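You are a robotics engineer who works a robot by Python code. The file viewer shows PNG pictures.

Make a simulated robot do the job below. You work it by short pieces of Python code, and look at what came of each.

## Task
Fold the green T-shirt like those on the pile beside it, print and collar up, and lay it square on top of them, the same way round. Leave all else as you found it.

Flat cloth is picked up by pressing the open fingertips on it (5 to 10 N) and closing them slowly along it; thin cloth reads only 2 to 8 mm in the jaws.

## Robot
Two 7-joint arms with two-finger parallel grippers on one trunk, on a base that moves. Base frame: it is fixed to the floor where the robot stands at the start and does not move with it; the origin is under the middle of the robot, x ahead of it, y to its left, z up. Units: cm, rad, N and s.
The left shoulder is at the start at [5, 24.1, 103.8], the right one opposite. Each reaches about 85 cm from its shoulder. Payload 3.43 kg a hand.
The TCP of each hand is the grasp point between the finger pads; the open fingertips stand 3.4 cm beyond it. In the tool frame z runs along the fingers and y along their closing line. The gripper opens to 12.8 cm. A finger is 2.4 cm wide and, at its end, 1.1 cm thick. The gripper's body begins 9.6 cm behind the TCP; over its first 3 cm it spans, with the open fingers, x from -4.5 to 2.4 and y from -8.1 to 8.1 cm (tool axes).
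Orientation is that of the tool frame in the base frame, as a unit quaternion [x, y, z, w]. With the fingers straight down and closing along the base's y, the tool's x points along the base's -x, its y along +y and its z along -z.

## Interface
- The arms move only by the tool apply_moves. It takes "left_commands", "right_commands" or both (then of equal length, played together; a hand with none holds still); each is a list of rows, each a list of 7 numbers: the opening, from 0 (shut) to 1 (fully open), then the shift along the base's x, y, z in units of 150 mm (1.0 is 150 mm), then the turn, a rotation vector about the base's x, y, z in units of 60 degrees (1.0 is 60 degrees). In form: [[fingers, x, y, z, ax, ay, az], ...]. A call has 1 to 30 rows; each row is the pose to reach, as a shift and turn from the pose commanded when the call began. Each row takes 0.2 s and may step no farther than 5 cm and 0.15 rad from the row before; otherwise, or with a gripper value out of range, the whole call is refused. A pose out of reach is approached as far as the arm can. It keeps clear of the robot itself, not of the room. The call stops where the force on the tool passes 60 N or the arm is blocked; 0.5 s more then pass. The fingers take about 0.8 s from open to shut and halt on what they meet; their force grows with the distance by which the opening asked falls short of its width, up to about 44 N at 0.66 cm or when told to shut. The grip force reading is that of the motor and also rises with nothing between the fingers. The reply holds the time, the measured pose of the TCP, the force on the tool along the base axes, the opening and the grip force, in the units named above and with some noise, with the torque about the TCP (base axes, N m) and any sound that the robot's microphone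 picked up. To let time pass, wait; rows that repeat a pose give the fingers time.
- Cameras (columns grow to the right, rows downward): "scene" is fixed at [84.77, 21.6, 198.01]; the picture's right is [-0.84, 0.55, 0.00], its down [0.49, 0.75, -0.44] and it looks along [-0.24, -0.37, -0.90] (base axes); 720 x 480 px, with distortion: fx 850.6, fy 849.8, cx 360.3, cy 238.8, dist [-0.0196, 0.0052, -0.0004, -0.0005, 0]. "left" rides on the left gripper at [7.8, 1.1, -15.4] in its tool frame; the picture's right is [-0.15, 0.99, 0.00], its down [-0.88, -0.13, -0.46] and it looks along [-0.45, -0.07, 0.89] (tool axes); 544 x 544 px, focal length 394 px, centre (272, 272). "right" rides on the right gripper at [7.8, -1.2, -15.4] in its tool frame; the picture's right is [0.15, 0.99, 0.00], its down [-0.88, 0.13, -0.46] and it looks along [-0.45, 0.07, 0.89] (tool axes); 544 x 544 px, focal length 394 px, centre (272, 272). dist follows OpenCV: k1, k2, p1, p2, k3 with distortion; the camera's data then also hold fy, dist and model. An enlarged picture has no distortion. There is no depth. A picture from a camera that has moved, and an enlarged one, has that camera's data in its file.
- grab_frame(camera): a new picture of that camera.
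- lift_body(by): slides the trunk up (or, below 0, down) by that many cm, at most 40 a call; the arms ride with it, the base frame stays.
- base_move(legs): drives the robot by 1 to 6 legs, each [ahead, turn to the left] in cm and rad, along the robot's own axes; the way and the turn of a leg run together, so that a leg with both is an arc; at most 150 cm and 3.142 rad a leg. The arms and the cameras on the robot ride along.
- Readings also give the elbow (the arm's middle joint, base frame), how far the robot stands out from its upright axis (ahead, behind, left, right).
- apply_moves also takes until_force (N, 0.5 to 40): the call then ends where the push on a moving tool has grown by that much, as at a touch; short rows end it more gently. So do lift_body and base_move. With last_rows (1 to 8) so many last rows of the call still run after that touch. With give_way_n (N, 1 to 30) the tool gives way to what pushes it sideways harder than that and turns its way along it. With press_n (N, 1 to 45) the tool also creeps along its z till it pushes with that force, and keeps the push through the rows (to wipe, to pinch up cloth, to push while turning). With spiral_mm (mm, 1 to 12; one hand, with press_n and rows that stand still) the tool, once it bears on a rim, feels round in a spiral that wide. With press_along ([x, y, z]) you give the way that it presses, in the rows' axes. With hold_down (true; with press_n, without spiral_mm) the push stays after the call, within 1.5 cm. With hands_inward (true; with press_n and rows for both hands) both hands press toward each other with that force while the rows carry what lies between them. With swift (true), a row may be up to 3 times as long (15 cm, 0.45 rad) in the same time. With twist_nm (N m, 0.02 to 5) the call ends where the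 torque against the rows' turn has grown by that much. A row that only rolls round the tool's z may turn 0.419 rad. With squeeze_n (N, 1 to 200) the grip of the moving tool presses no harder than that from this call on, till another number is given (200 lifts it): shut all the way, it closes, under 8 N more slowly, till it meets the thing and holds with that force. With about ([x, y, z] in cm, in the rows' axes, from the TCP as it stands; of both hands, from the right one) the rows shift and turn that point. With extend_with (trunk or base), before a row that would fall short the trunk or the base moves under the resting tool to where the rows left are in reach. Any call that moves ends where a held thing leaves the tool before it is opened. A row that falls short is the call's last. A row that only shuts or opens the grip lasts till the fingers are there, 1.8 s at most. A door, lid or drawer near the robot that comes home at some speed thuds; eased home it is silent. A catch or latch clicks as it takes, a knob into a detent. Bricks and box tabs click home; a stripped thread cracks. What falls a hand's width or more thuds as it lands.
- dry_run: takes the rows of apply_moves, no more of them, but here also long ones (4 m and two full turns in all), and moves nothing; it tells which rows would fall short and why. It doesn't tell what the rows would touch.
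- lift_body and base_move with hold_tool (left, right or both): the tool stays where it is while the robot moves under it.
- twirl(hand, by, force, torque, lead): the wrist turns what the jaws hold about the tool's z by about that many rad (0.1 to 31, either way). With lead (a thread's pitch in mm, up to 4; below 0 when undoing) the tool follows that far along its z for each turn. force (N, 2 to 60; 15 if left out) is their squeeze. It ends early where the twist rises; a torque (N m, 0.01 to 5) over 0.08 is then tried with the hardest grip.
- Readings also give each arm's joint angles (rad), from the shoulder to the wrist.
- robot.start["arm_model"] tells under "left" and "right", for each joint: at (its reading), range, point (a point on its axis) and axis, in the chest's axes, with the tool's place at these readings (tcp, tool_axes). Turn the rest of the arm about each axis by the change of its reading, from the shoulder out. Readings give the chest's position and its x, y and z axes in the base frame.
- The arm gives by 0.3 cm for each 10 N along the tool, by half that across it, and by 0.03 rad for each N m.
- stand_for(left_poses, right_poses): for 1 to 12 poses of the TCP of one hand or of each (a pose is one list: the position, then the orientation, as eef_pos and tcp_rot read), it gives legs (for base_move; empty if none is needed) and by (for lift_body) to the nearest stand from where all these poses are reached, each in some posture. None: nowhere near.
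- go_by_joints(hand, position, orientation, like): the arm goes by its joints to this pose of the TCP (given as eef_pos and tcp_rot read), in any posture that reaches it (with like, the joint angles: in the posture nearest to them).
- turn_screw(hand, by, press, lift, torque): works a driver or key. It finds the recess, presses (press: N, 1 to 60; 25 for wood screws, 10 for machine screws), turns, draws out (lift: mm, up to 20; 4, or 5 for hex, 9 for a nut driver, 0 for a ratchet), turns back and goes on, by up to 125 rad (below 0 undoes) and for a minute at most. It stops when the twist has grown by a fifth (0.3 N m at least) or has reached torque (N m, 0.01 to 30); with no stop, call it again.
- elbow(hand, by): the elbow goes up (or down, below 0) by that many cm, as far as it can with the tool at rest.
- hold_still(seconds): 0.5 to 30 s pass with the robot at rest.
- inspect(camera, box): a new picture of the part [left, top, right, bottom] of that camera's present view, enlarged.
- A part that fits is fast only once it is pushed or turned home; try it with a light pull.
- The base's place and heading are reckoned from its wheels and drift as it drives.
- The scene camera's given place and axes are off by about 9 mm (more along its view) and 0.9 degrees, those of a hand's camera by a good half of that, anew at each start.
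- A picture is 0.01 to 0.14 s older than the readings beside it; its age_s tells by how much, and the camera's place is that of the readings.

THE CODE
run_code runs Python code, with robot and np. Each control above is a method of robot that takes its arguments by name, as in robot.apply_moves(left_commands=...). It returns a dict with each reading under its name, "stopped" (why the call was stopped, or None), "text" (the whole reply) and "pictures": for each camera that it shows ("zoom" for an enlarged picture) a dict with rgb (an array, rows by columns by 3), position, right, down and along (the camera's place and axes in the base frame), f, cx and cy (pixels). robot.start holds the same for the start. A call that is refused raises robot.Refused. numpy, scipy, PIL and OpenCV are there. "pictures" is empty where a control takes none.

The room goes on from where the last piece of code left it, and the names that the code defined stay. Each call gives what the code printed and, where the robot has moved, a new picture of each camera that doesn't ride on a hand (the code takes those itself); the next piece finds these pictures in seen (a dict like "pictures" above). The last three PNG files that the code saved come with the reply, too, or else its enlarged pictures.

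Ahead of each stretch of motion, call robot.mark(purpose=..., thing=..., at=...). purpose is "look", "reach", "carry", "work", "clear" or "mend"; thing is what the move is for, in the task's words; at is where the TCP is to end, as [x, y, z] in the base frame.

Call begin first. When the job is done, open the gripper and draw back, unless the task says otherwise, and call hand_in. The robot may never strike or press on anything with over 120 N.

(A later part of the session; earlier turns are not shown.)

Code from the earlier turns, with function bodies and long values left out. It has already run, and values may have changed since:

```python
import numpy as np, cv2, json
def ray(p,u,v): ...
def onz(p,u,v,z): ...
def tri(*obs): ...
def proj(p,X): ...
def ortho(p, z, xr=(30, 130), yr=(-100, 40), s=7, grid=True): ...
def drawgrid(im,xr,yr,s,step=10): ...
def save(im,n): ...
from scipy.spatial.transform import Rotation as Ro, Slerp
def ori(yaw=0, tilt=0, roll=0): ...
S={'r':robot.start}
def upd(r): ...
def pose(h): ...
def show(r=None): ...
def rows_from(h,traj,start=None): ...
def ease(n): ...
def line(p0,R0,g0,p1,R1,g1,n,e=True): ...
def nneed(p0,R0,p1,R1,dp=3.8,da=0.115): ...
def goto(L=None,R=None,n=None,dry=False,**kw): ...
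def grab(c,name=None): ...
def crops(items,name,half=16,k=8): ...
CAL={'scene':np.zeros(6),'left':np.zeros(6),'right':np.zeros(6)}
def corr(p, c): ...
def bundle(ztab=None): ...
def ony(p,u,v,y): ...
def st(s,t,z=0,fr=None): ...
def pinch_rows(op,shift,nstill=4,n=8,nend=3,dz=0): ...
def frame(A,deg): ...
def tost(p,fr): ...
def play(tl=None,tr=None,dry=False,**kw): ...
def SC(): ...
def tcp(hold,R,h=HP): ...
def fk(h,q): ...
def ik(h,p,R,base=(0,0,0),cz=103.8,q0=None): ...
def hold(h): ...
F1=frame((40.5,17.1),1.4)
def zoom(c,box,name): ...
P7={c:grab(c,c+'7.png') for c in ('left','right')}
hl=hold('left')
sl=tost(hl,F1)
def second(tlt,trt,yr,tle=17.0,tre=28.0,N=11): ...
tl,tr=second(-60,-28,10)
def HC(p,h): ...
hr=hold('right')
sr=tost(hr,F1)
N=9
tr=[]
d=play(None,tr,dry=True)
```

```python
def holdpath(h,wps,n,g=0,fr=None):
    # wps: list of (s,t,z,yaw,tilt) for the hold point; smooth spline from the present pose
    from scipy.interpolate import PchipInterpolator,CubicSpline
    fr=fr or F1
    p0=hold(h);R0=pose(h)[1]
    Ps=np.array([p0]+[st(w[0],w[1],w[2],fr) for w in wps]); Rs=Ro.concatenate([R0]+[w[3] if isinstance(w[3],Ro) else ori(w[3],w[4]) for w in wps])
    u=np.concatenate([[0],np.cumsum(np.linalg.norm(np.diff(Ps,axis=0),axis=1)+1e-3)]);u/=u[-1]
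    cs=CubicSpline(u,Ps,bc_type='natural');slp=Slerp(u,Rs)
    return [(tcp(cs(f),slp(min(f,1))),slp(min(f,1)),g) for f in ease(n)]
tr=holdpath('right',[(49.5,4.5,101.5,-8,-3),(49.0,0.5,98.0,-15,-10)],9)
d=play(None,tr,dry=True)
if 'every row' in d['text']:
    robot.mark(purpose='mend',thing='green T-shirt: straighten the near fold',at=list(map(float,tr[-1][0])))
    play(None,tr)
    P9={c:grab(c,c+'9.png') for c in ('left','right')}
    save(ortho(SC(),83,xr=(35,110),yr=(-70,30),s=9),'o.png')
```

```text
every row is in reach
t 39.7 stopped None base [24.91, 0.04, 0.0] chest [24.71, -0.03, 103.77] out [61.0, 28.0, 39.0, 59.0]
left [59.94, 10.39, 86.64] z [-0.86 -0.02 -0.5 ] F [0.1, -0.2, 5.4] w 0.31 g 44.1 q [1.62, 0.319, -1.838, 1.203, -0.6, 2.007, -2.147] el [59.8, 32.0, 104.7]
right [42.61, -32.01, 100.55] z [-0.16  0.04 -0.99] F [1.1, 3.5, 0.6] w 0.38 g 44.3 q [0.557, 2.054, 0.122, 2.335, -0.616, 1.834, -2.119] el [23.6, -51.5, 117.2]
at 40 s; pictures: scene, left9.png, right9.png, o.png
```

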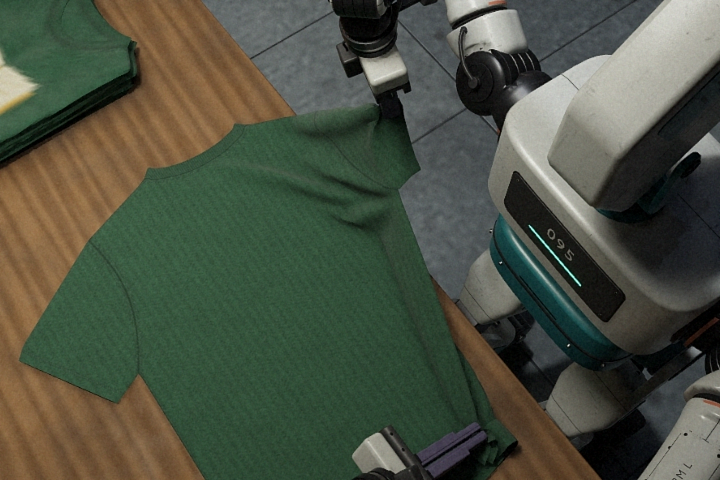

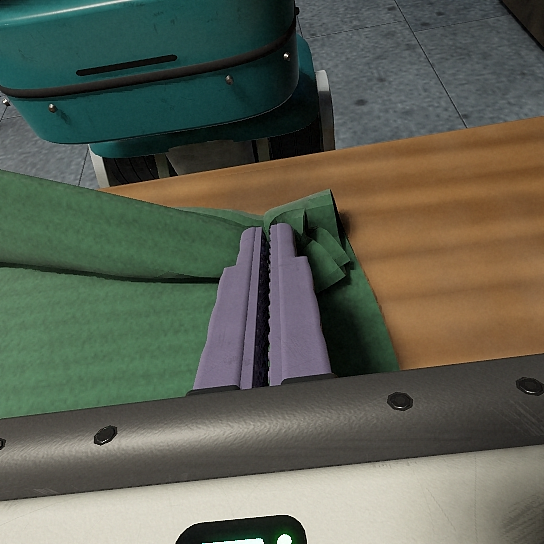

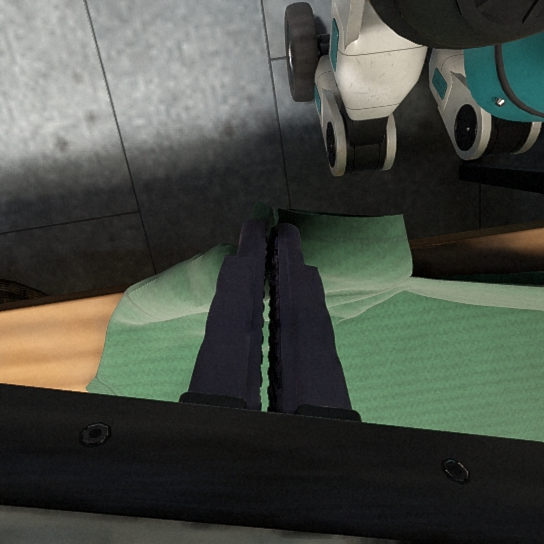

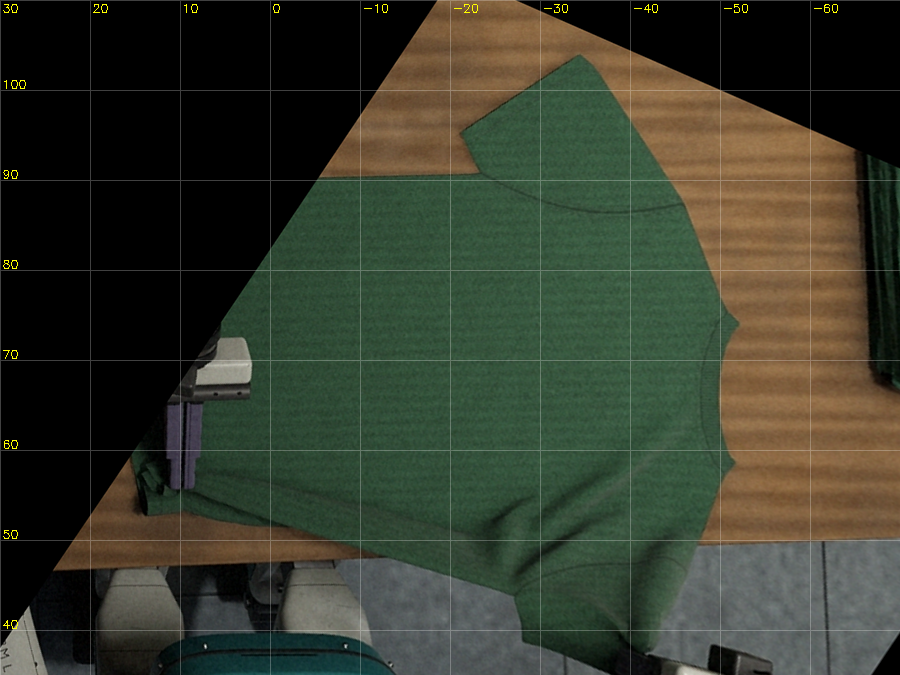

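```python
for tl_,yw in ((-48,12),(-42,10),(-36,8)):
    tr=holdpath('right',[(50.0,1.0,94.0,-14,-16),(51.0,8,94.5,-5,-24),(52.0,16.5,91.5,5,tl_+8),(52.5,21.5,85.5,yw,tl_)],14)
    d=play(None,tr,dry=True)
    if 'every row' in d['text']:
        robot.mark(purpose='work',thing='green T-shirt: fold the near side in',at=list(map(float,tr[-1][0])))
        play(None,tr)
        P9={c:grab(c,c+'9.png') for c in ('left','right')}
        save(ortho(SC(),83,xr=(35,110),yr=(-70,30),s=9),'o.png'); break
```

```text
right hand would fall short: row 14 (row 14: joint 1, 2, 6 at its end (1 is at the shoulder); short by 1.0 cm and 0.017 rad; another posture of the arm reaches the last pose; with extend_with the robot looks for a place from which the rows are in reach)
every row is in reach
t 43.2 stopped None base [24.91, 0.04, -0.002] chest [24.69, -0.03, 103.79] out [62.0, 28.0, 39.0, 47.0]
left [59.92, 10.39, 86.66] z [-0.86 -0.02 -0.5 ] F [0.1, -0.2, 4.4] w 0.31 g 44.4 q [1.62, 0.319, -1.838, 1.204, -0.6, 2.007, -2.147] el [59.8, 32.0, 104.7]
right [64.96, -34.59, 87.47] z [-0.66 -0.11 -0.74] F [0.1, 1.8, 0.4] w 0.38 g 43.6 q [-1.059, 2.559, 0.651, 1.269, -0.803, 1.899, -2.964] el [53.61, -40.2, 115.4]
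at 43 s; pictures: scene, left9.png, right9.png, o.png
```

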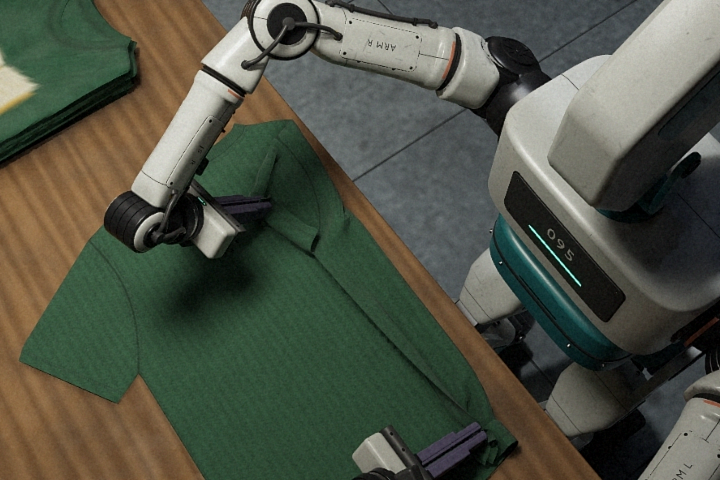

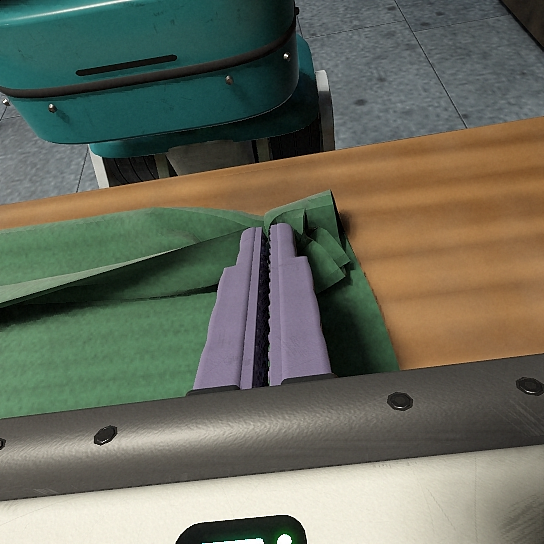

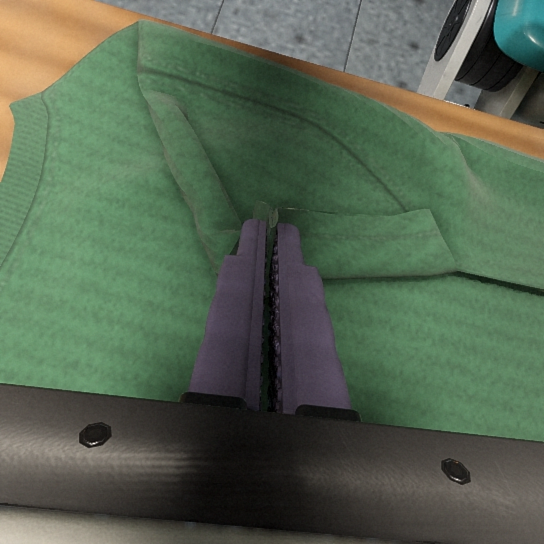

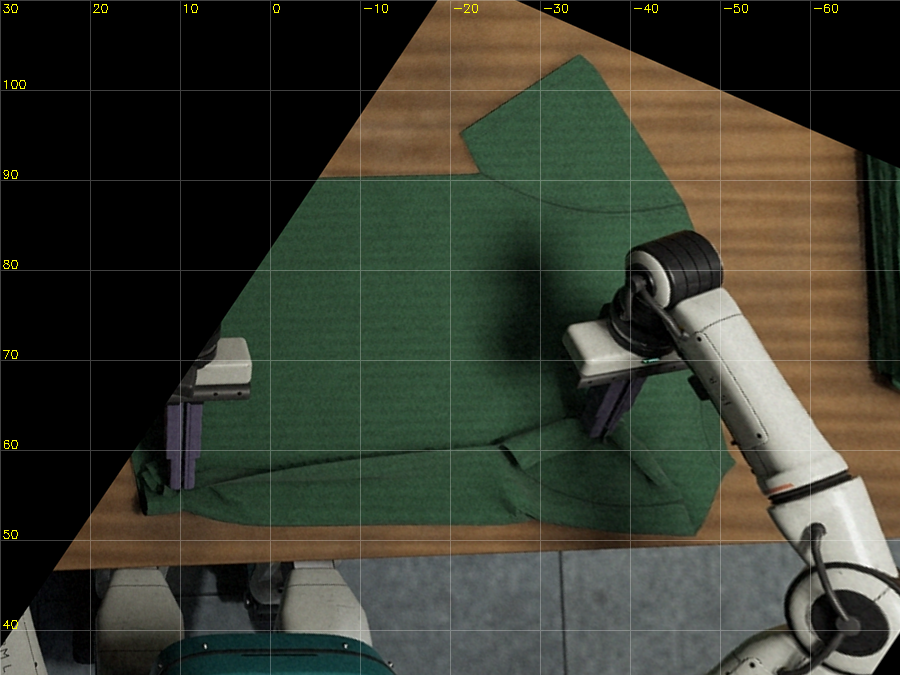

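```python
tr=holdpath('right',[(52.2,23.2,85.2,10,-39),(51.8,24.6,84.6,10,-35)],4)
d=play(None,tr,dry=True)
robot.mark(purpose='work',thing='green T-shirt: fold the near side in',at=list(map(float,tr[-1][0])))
tl=holdpath('left',[(6.9,17.4,84.9,1.4,-60),(6.4,17.8,84.4,1.4,-60)],4)
d2=play(tl,tr,dry=True)
if 'every row' in d2['text']:
    play(tl,tr)
    P9={c:grab(c,c+'9.png') for c in ('left','right')}
    save(ortho(SC(),83,xr=(35,110),yr=(-70,30),s=9),'o.png')
```

```text
every row is in reach
every row is in reach
t 44.5 stopped None base [24.91, 0.04, -0.002] chest [24.68, -0.04, 103.87] out [62.0, 28.0, 39.0, 47.0]
left [60.71, 11.17, 85.7] z [-0.87 -0.02 -0.49] F [0.4, -1.1, 6.5] w 0.31 g 44.4 q [1.635, 0.295, -1.925, 1.145, -0.574, 2.014, -2.238] el [59.9, 31.3, 105.1]
right [67.8, -33.83, 86.69] z [-0.56 -0.11 -0.82] F [-1.5, 0.6, 1.7] w 0.38 g 43.9 q [-1.08, 2.559, 0.719, 1.241, -0.86, 1.827, -2.953] el [53.8, -40.1, 115.1]
at 47 s; pictures: scene, left9.png, right9.png, o.png
```

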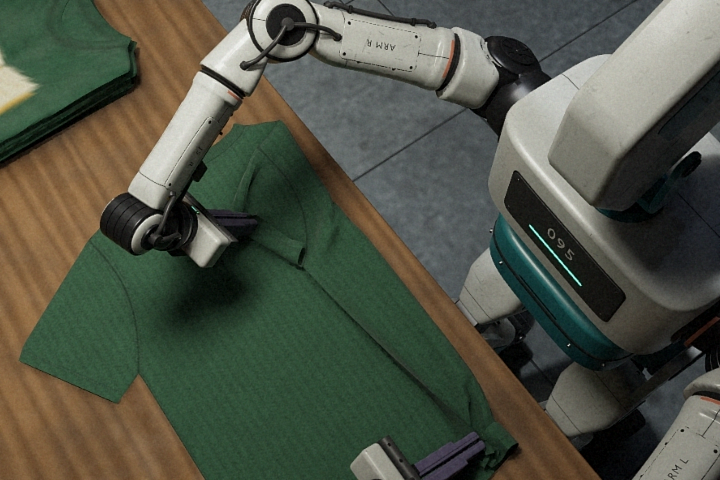

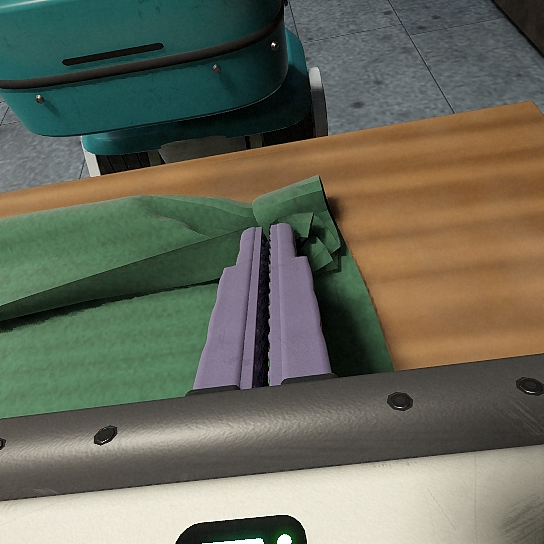

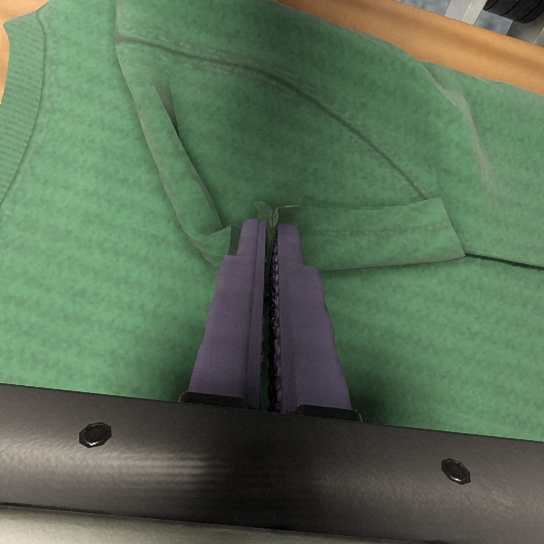

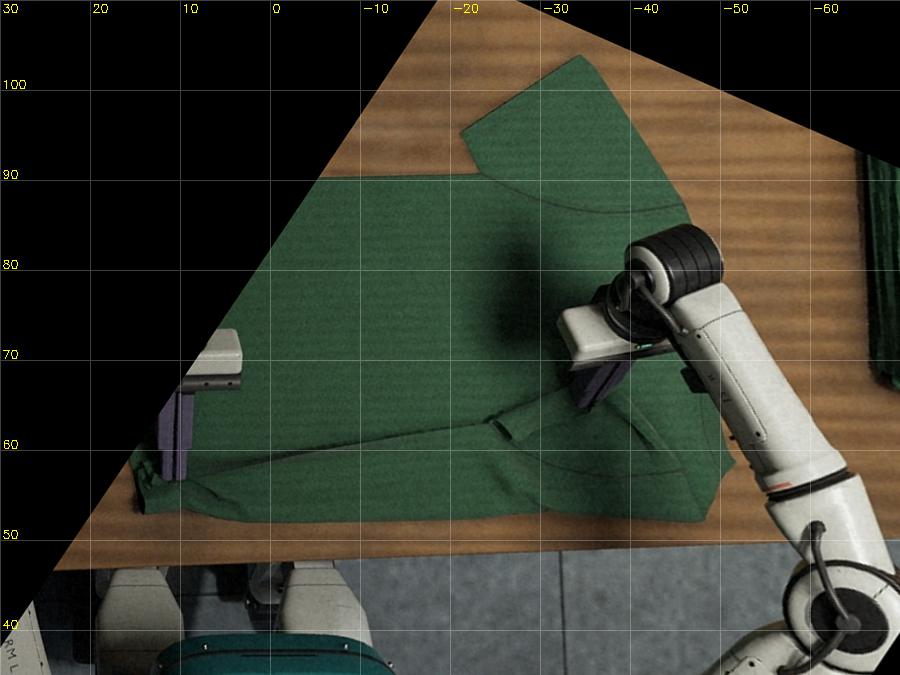

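```python
def rel(h,steps):
    p0,R0=pose(h); out=[]
    for d,g,R in steps: out.append((p0+np.array(d,float),R0 if R is None else R,g/12.8))
    return out
tl=rel('left',[((0,0.3,0),2,None),((0,0.8,0),4,None),((0.2,1.2,0.1),5.6,None),((1.2,1.2,0.8),5.6,None),((3,1.2,2.5),5.6,ori(1.4,-56)),((5,1.2,5),5.6,ori(1.4,-50)),((7.5,1.2,8),5.6,ori(1.4,-43)),((10,1.2,11),5.6,ori(1.4,-36)),((12,1.2,13),5.6,ori(1.4,-29))])
tr=rel('right',[((0,0,0),2,None),((0,0,0),4,None),((0.1,0,0.1),5.6,None),((0.8,0,1),5.6,ori(9,-33)),((2,0,3),5.6,ori(7,-27)),((3,0,6),5.6,ori(5,-20)),((4,0,9.5),5.6,ori(3,-13)),((5,0,13),5.6,ori(1,-6)),((6,0,16),5.6,ori(0,1))])
d=play(tl,tr,dry=True)
if 'every row' in d['text']:
    robot.mark(purpose='clear',thing='near side of the green T-shirt',at=list(map(float,tr[-1][0])))
    play(tl,tr)
    P10={c:grab(c,c+'10.png') for c in ('left','right')}
    save(ortho(SC(),83,xr=(35,110),yr=(-70,30),s=9),'o.png')
```

```text
every row is in reach
t 49.2 stopped None base [24.91, 0.04, 0.0] chest [24.72, -0.03, 103.68] out [65.0, 28.0, 34.0, 51.0]
left [72.7, 12.39, 98.66] z [-0.48 -0.01 -0.88] F [-0.2, 1.9, 1.7] w 5.54 g 0.0 q [2.087, 0.126, -2.192, 0.815, -0.564, 1.995, -2.527] el [57.2, 26.3, 117.9]
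right [73.9, -33.86, 102.76] z [ 0.01  0.   -1.  ] F [-3.1, 0.7, 0.2] w 5.62 g 0.1 q [-0.649, 2.417, 0.81, 1.339, -0.941, 1.66, -2.754] el [45.4, -43.6, 122.1]
at 49 s; pictures: scene, left10.png, right10.png, o.png
```

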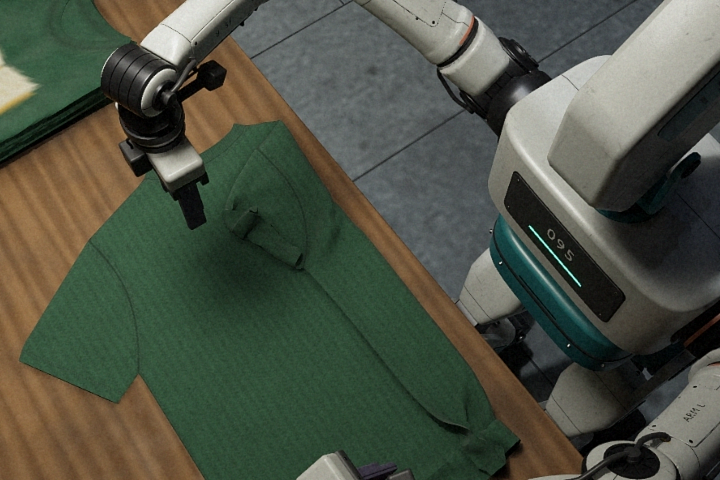

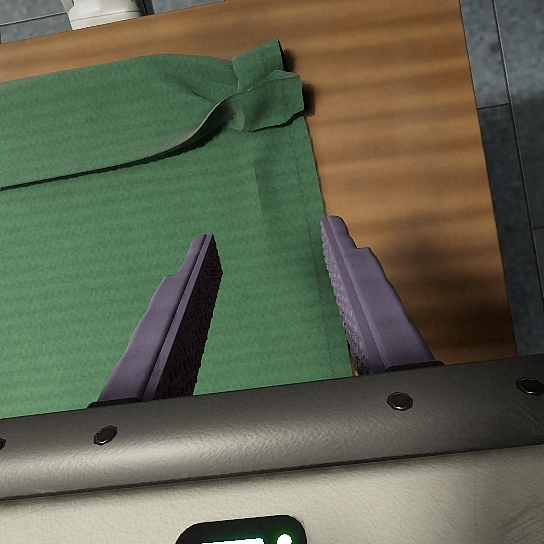

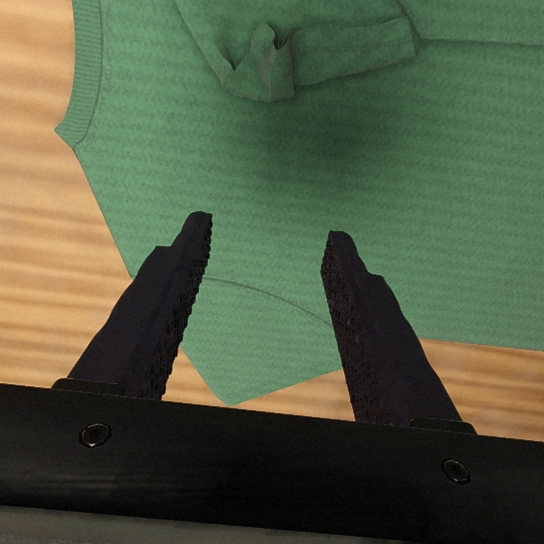

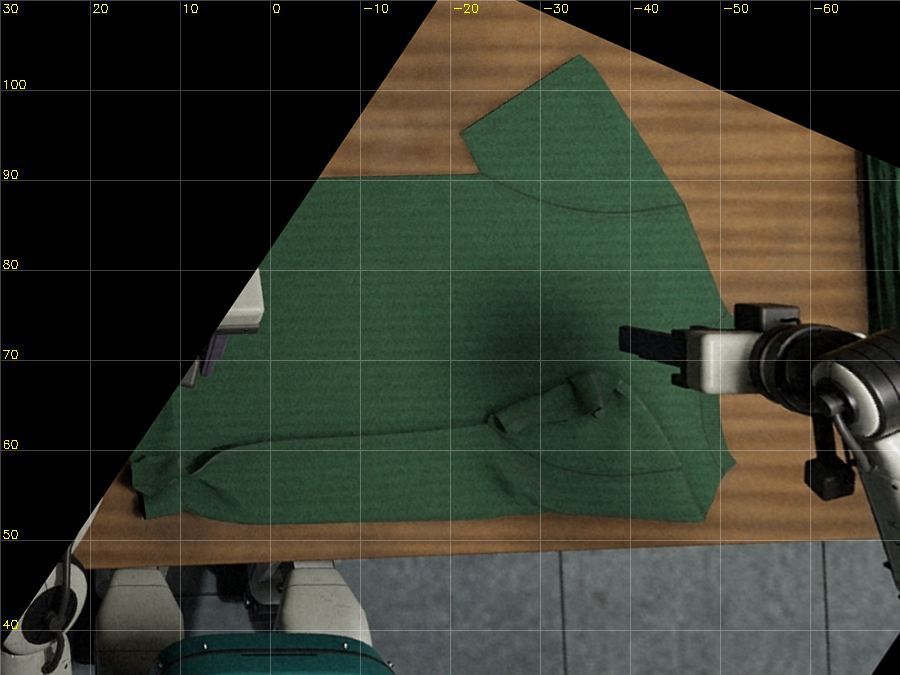

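```python
z1=zoom('left',[150,10,350,210],'z1.png'); z2=zoom('scene',[190,110,370,290],'z2.png'); z3=zoom('scene',[410,370,560,480],'z3.png')
```

```text
at 49 s; pictures: z1.png, z2.png, z3.png
```

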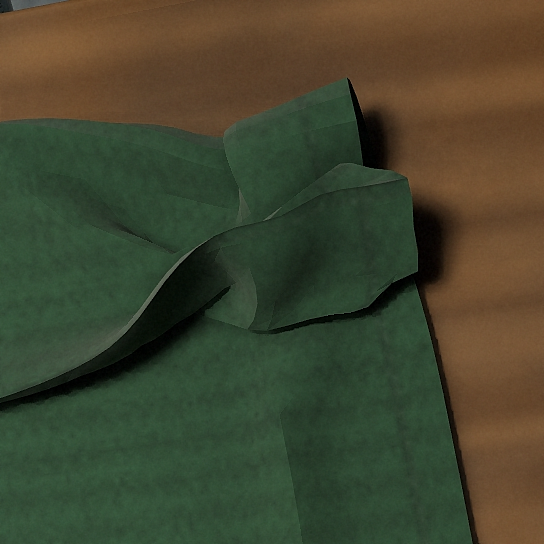

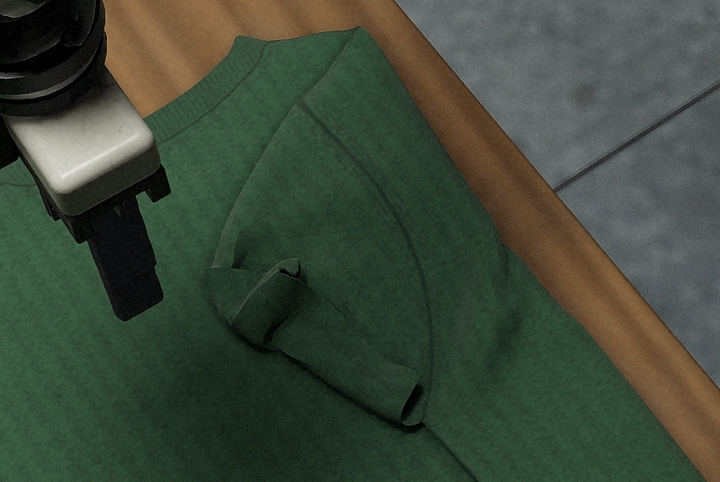

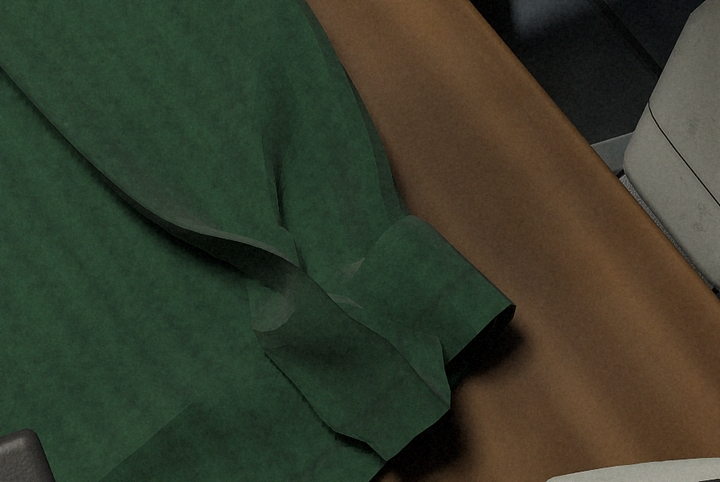

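```python
Z1=HC(z1,'left');Z3=corr(z3,CAL['scene']);Z2=corr(z2,CAL['scene'])
for nm,p,q in [('fold corner',(348,78),(514,305)),('A?',(408,178),(443,340)),('A?b',(408,178),(450,408)),('crest end',(417,272),(385,460)),('crest in',(250,330),(255,330)),('fold in',(225,135),(410,215)),('edge',(130,325),(150,220)),('peak',(345,163),(435,338))]:
    Xp,e=tri((Z1,*p),(Z3,*q)); print(nm,np.round(Xp,1),np.round(e,2))
z4=zoom('right',[190,0,430,130],'z4.png'); Z4=HC(z4,'right'); R10=HC(P10['right'],'right')
for nm,p,q in [('peak',(266,24),(293,259)),('C',(407,16),(415,372)),('C2',(417,57),(405,424)),('front',(270,100),(250,345)),('D',(222,85),(210,268))]:
    Xp,e=tri((R10,*p),(Z2,*q)); print(nm,np.round(Xp,1),np.round(e,2))
save(ortho(HC(P10['left'],'left'),83,xr=(45,95),yr=(-10,30),s=14),'o.png')
```

```text
fold corner [52.4 14.  83.3] [0.01 0.01]
A? [55.6 14.6 83.9] [1.05 1.05]
A?b [56.2 15.5 84. ] [0.04 0.04]
crest end [58.4 15.5 82.5] [0.06 0.06]
crest in [59.   9.9 81. ] [0.01 0.01]
fold in [53.1  9.9 82.3] [0.01 0.01]
edge [60.6  6.5 86.3] [0.5 0.5]
peak [55.1 13.5 83.4] [0.1 0.1]
peak [ 64.  -35.7  85.1] [0.1 0.1]
C [ 62.1 -25.9  85. ] [0.06 0.06]
C2 [ 64.2 -24.1  83.9] [0.11 0.11]
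front [ 68.6 -34.5  81.2] [0.41 0.41]
D [ 68.2 -38.5  83.9] [0.11 0.11]
at 49 s; pictures: z4.png, o.png
```

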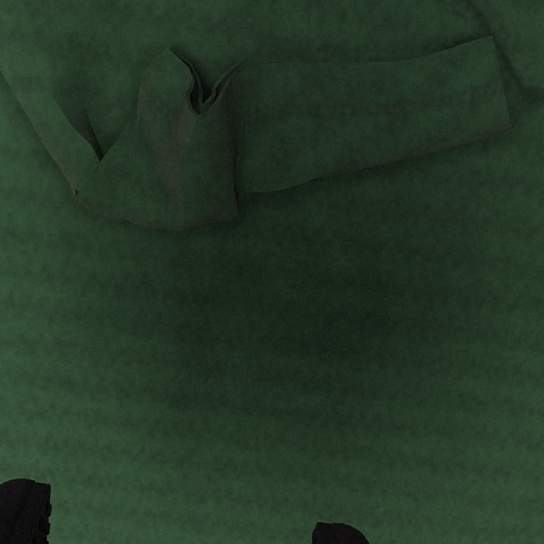

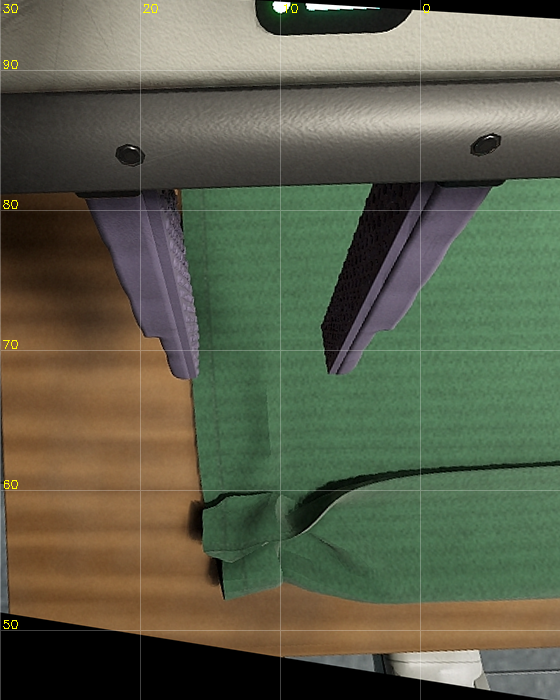

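```python
from scipy.interpolate import CubicSpline,PchipInterpolator
def tippath(h,wps,ns,hp=3.4):
    # wps: (tip xyz, R, opening cm); ns rows for each leg
    p0,R0=pose(h); Ps=np.array([p0+hp*R0.apply([0,0,1])]+[w[0] for w in wps],float)
    u=np.concatenate([[0],np.cumsum(ns)]).astype(float)
    cs=PchipInterpolator(u,Ps);slp=Slerp(u,Ro.concatenate([R0]+[w[1] for w in wps]))
    g0=S['r'][h+'_width'] if S['r'][h+'_width']>1.3 else 0
    G=[g0]+[w[2] for w in wps]
    return [(tcp(cs(k),slp(k),hp),slp(k),float(np.interp(k,u,G))/12.8) for k in range(1,int(u[-1])+1)]
ns=[6,3,2,5,2]
tl=tippath('left',[((55.0,11.6,88.5),ori(1,-5),1.8),((53.4,11.6,83.9),ori(1,0),1.8),((55.8,11.8,83.3),ori(1,0),1.8),((64.5,13,83.3),ori(1,0),1.8),((68,13.5,86.5),ori(1,0),1.8)],ns)
tr=tippath('right',[((61.5,-34.2,88.5),ori(6,4),3.6),((60.2,-34.3,83.5),ori(8,8),3.6),((62.8,-33.8,83.1),ori(8,8),3.6),((74,-31.5,83.2),ori(8,8),3.6),((78,-31.2,87),ori(8,8),3.6)],ns)
d=play(tl,tr,dry=True)
if 'every row' in d['text']:
    robot.mark(purpose='work',thing='green T-shirt: smooth the curled cuff and hem corner',at=list(map(float,tr[-1][0])))
    play(tl,tr)
    P11={c:grab(c,c+'11.png') for c in ('left','right')}
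    save(ortho(SC(),83,xr=(35,110),yr=(-70,30),s=9),'o.png')
```

```text
every row is in reach
t 53.3 stopped None base [24.91, 0.04, -0.002] chest [24.7, -0.03, 103.73] out [56.0, 28.0, 44.0, 52.0]
left [67.99, 13.56, 89.92] z [-0.01 -0.   -1.  ] F [0.6, -0.3, 0.6] w 1.85 g 0.0 q [2.299, 0.492, -2.183, 1.801, -0.976, 1.267, -2.114] el [51.49, 37.3, 121.5]
right [77.46, -31.16, 90.31] z [ 0.14  0.02 -0.99] F [-2.9, 1.7, -0.1] w 3.62 g 0.1 q [-0.831, 2.361, 0.782, 1.56, -1.115, 1.255, -2.744] el [47.6, -45.0, 118.2]
at 54 s; pictures: scene, left11.png, right11.png, o.png
```

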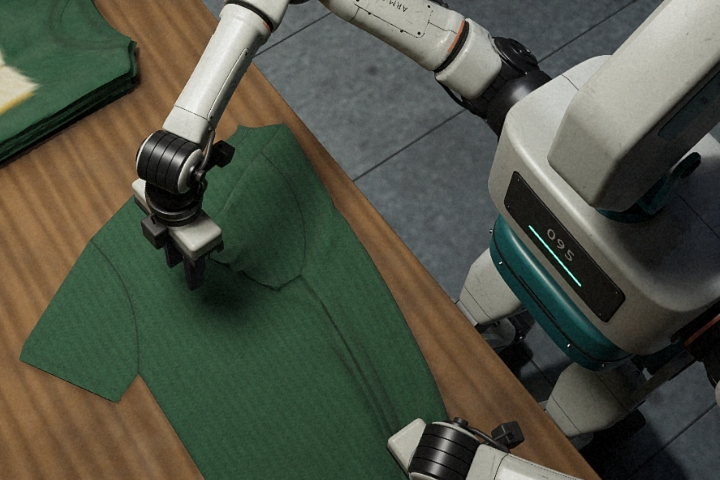

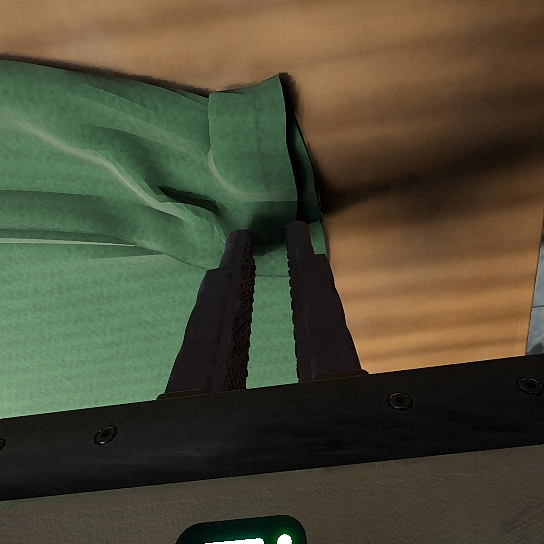

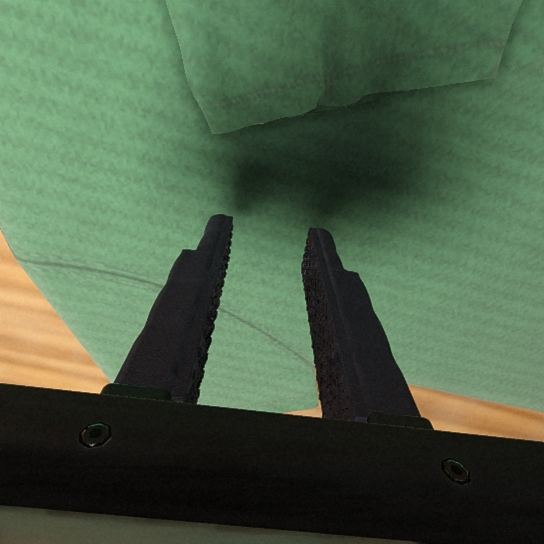

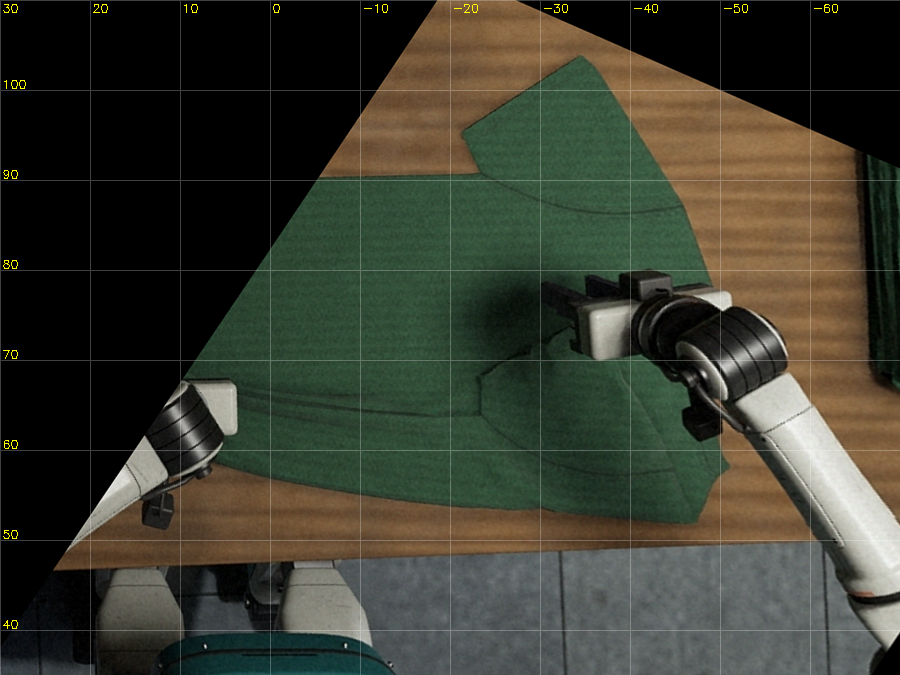

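```python
L11=HC(P11['left'],'left')
save(ortho(L11,83,xr=(50,85),yr=(-10,25),s=22),'o.png')
z1=zoom('left',[60,40,360,340],'z1.png'); z3=zoom('scene',[270,240,540,480],'z3.png')
```

```text
at 54 s; pictures: o.png, z1.png, z3.png
```

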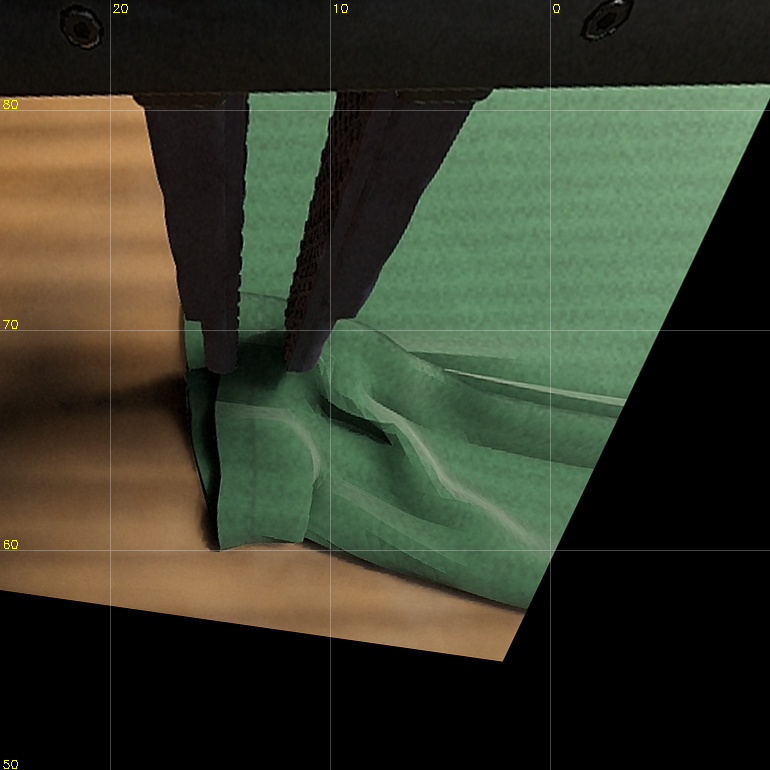

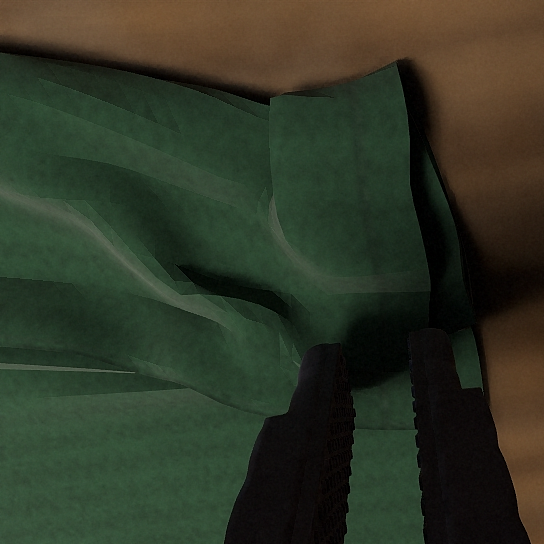

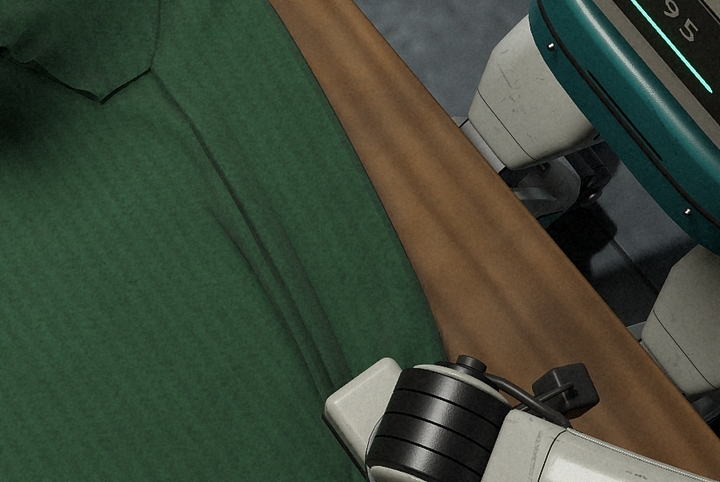

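```python
tl=tippath('left',[((63.0,12.4,86.5),ori(1,0),2.8),((61.8,12.2,82.7),ori(1,0),2.8)],[3,3])
robot.mark(purpose='mend',thing='rucked hem corner of the green T-shirt',at=[53.3,13.4,85.8])
play(tl,None)
g=2.8/12.8
rows=[[g,0,0,-0.2/15,0,0,0]]*2+[[g,-8.3*f/15,1.3*f/15,-0.2/15,0,0,0] for f in ease(8)]
r=upd(robot.apply_moves(left_commands=rows,press_n=4.5)); show()
P12={'left':grab('left','left12.png')}
save(ortho(SC(),83,xr=(35,110),yr=(-70,30),s=9),'o.png')
```

```text
t 55.1 stopped None base [24.91, 0.04, 0.0] chest [24.7, -0.03, 103.7] out [56.0, 28.0, 44.0, 52.0]
left [61.83, 12.17, 86.17] z [ 0.01 -0.   -1.  ] F [-0.8, 0.6, 5.7] w 2.75 g 0.1 q [2.33, 0.496, -2.217, 2.066, -1.049, 1.108, -1.899] el [50.9, 37.4, 122.1]
right [77.44, -31.2, 90.32] z [ 0.14  0.02 -0.99] F [-2.4, 1.2, 0.4] w 3.62 g 0.0 q [-0.827, 2.358, 0.782, 1.564, -1.119, 1.253, -2.742] el [47.5, -45.0, 118.2]
t 57.6 stopped None base [24.91, 0.04, 0.0] chest [24.7, -0.03, 103.69] out [56.0, 28.0, 47.0, 52.0]
left [53.47, 13.48, 86.01] z [ 0.01 -0.01 -1.  ] F [0.2, 1.8, 2.1] w 2.75 g 0.1 q [2.433, 0.586, -2.19, 2.377, -1.089, 1.063, -1.686] el [48.0, 39.9, 123.2]
right [77.44, -31.21, 90.29] z [ 0.14  0.02 -0.99] F [-2.3, 1.1, 0.4] w 3.62 g 0.1 q [-0.827, 2.358, 0.782, 1.564, -1.119, 1.253, -2.742] el [47.5, -45.0, 118.2]
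at 58 s; pictures: scene, left12.png, o.png
```

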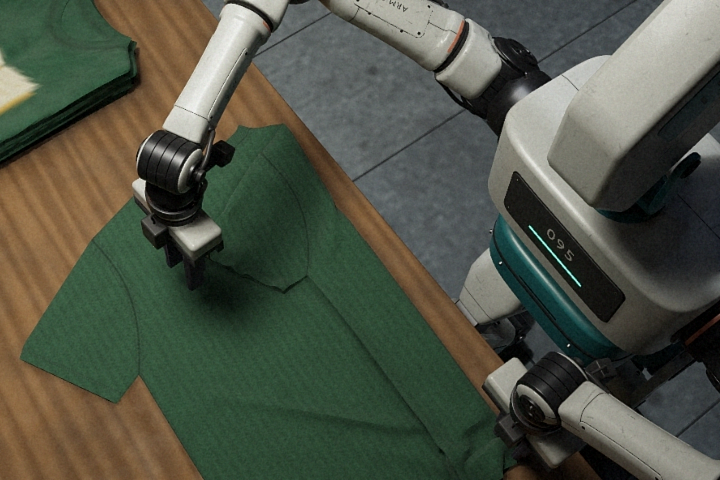

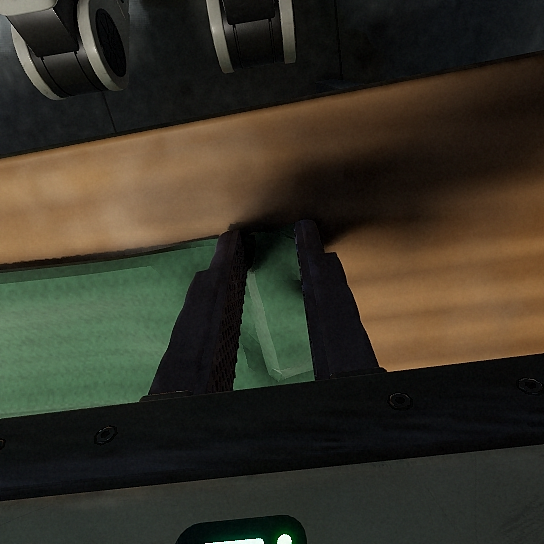

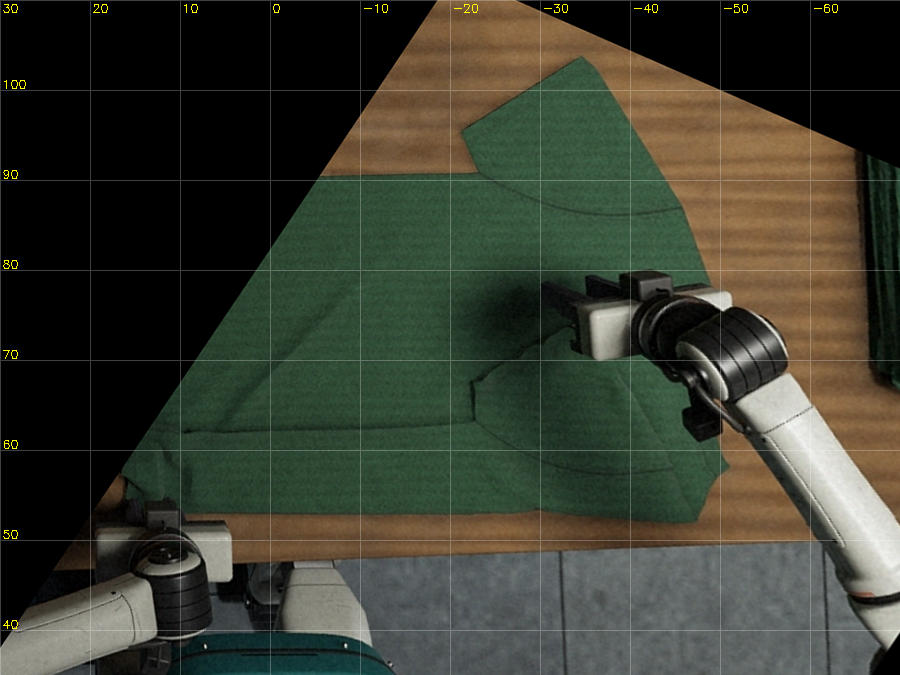

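```python
B=(24.7,0,0)
for yaw in (-20,-10,0):
  for tilt in (35,45):
    Rr=ori(yaw,tilt);print(yaw,tilt,ik('right',tcp((100.2,-31.8,82.3),Rr,3.4),Rr,B))
Rs=ori(0,15); ps=np.array([80,-36,104.])
e,qs,_=ik('right',ps,Rs,B); print('start',e,qs)
Rg=ori(18,33); pg=np.array([92,-34.5,98.])
for q0 in ([1.9,0.4,-1.9,1.2,-1.3,1.3,-2.6],[1.9,0.4,-1.9,1.2,1.8,-1.3,0.1],[1.9,0.1,2.1,1.0,1.6,1.1,2.0]):
  for roll in (0,180):
    Rg=ori(18,33,roll)
    q0_=list(q0); 
    if roll: q0_[6]=q0[6]+np.pi if q0[6]<0 else q0[6]-np.pi
    e,qg,el=ik('right',pg,Rg,B,q0=q0_); print(roll,e,qg,el)
    pts=[fk('right',qs+(qg-qs)*f) for f in np.linspace(0,1,9)]
    print('   tcp',[tuple(np.round(p[0]+[24.7,0,103.8]).astype(int).tolist()) for p in pts]); print('   elz',[int(p[2][3][2]+103.8) for p in pts])
```

```text
-20 35 (5.37, array([-1.11,  2.53,  0.8 ,  1.31, -1.65,  0.79, -2.03]), array([ 54., -41., 114.]))
-20 45 (4.25, array([-1.11,  2.53,  0.76,  1.42, -1.96,  0.73, -1.73]), array([ 54., -41., 114.]))
-10 35 (4.1, array([-1.11,  2.53,  0.77,  1.27, -1.52,  0.69, -2.28]), array([ 54., -41., 114.]))
-10 45 (2.54, array([-1.11,  2.53,  0.71,  1.37, -1.87,  0.59, -1.93]), array([ 54., -41., 114.]))
0 35 (3.25, array([-1.11,  2.53,  0.73,  1.22, -1.32,  0.62, -2.6 ]), array([ 54., -41., 114.]))
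0 45 (1.34, array([-1.11,  2.53,  0.66,  1.31, -1.64,  0.44, -2.26]), array([ 54., -41., 114.]))
start 0.0 [-0.67  2.39  0.83  1.29 -1.06  1.46 -2.81]
0 2.79 [ 1.86  0.86 -1.6   1.27 -1.57  1.22 -2.96] [ 51. -46. 110.]
   tcp [(80, -36, 104), (76, -50, 107), (70, -61, 105), (67, -65, 99), (69, -63, 91), (75, -57, 87), (82, -49, 87), (87, -40, 91), (91, -33, 98)]
   elz [121, 121, 117, 111, 105, 101, 100, 103, 109]
180 0.0 [ 1.97  0.8  -1.81  1.11 -1.33  1.16 -0.02] [ 51. -45. 112.]
   tcp [(80, -36, 104), (75, -51, 107), (70, -61, 104), (67, -65, 97), (70, -63, 90), (76, -56, 85), (83, -47, 86), (88, -39, 90), (92, -34, 98)]
   elz [121, 120, 116, 110, 104, 101, 101, 105, 112]
0 0.0 [ 1.98  0.8  -1.82  1.11  1.81 -1.16 -0.02] [ 51. -45. 112.]
   tcp [(80, -36, 104), (81, -43, 112), (80, -53, 119), (79, -65, 121), (80, -74, 114), (86, -73, 104), (94, -62, 96), (96, -46, 95), (92, -34, 98)]
   elz [121, 120, 116, 110, 104, 101, 101, 105, 112]
180 2.79 [ 1.86  0.86 -1.6   1.27  1.57 -1.22 -2.96] [ 51. -46. 110.]
   tcp [(80, -36, 104), (81, -42, 112), (81, -50, 119), (80, -62, 122), (80, -71, 118), (85, -71, 108), (92, -61, 100), (95, -46, 97), (91, -33, 98)]
   elz [121, 121, 117, 111, 105, 101, 100, 103, 109]
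0 0.0 [ 2.1  -0.22  2.06  1.11  1.48  1.25  1.98] [ 57. -19. 118.]
   tcp [(80, -36, 104), (73, -36, 124), (54, -42, 140), (30, -53, 142), (13, -66, 124), (17, -74, 97), (41, -72, 78), (72, -58, 79), (92, -34, 98)]
   elz [121, 118, 110, 101, 94, 93, 99, 108, 118]
180 0.0 [ 2.1  -0.22  2.06  1.11  1.48  1.25 -1.16] [ 57. -19. 118.]
   tcp [(80, -36, 104), (73, -36, 124), (54, -42, 140), (30, -53, 142), (13, -66, 124), (17, -74, 97), (41, -72, 78), (72, -58, 79), (92, -34, 98)]
   elz [121, 118, 110, 101, 94, 93, 99, 108, 118]
at 58 s; pictures: none, as the robot has not moved
```

```python
OP2=4.4
tl=tippath('left',[((54.5,13.5,87),ori(1,0),OP2),((69,13,99),ori(1,2),OP2)],[2,6])
tr=tippath('right',[((79,-33,92),ori(6,10),OP2),((81,-42,103),ori(0,15),OP2)],[2,6])
d=play(tl,tr,dry=True)
robot.mark(purpose='reach',thing='far hem corner and sleeve of the green T-shirt',at=[92,-34.5,100])
play(tl,tr)
P13={'left':grab('left','left13.png')}
Rg=ori(18,33)
try:
    r=upd(robot.go_by_joints(hand='right',position=[92,-35,100],orientation=list(map(float,Rg.as_quat())),like=[1.98,0.8,-1.82,1.11,1.81,-1.16,-0.02])); show()
except robot.Refused as e: print('refused',e)
P13['right']=grab('right','right13.png')
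save(ortho(HC(P13['left'],'left'),82.6,xr=(45,100),yr=(-15,30),s=14),'o.png')
```

```text
every row is in reach
t 59.8 stopped None base [24.91, 0.04, 0.0] chest [24.7, -0.01, 103.75] out [58.0, 28.0, 43.0, 52.0]
left [68.94, 12.97, 102.39] z [ 0.03  0.01 -1.  ] F [0.3, 0.7, 0.5] w 4.36 g 0.0 q [2.429, 0.452, -2.047, 1.573, -0.846, 1.552, -2.19] el [49.2, 36.0, 124.8]
right [80.14, -41.99, 106.31] z [ 0.26  0.   -0.97] F [-0.8, 2.9, 0.6] w 4.43 g 0.2 q [-0.67, 2.374, 0.812, 1.093, -1.047, 1.546, -3.0] el [45.2, -44.6, 121.2]
t 65.7 stopped None base [24.91, 0.04, 0.0] chest [24.71, -0.03, 103.74] out [71.0, 28.0, 43.0, 51.0]
left [68.91, 12.94, 102.34] z [ 0.03  0.01 -1.  ] F [-0.8, 1.3, -1.5] w 4.36 g 0.1 q [2.431, 0.454, -2.047, 1.58, -0.85, 1.546, -2.185] el [49.09, 36.0, 124.9]
right [92.02, -35.02, 100.0] z [ 0.52  0.17 -0.84] F [-1.4, 2.0, -0.1] w 4.43 g 0.0 q [1.955, 0.789, -1.714, 1.054, 1.772, -1.244, -0.047] el [51.3, -44.8, 112.2]
at 66 s; pictures: scene, left13.png, right13.png, o.png
```

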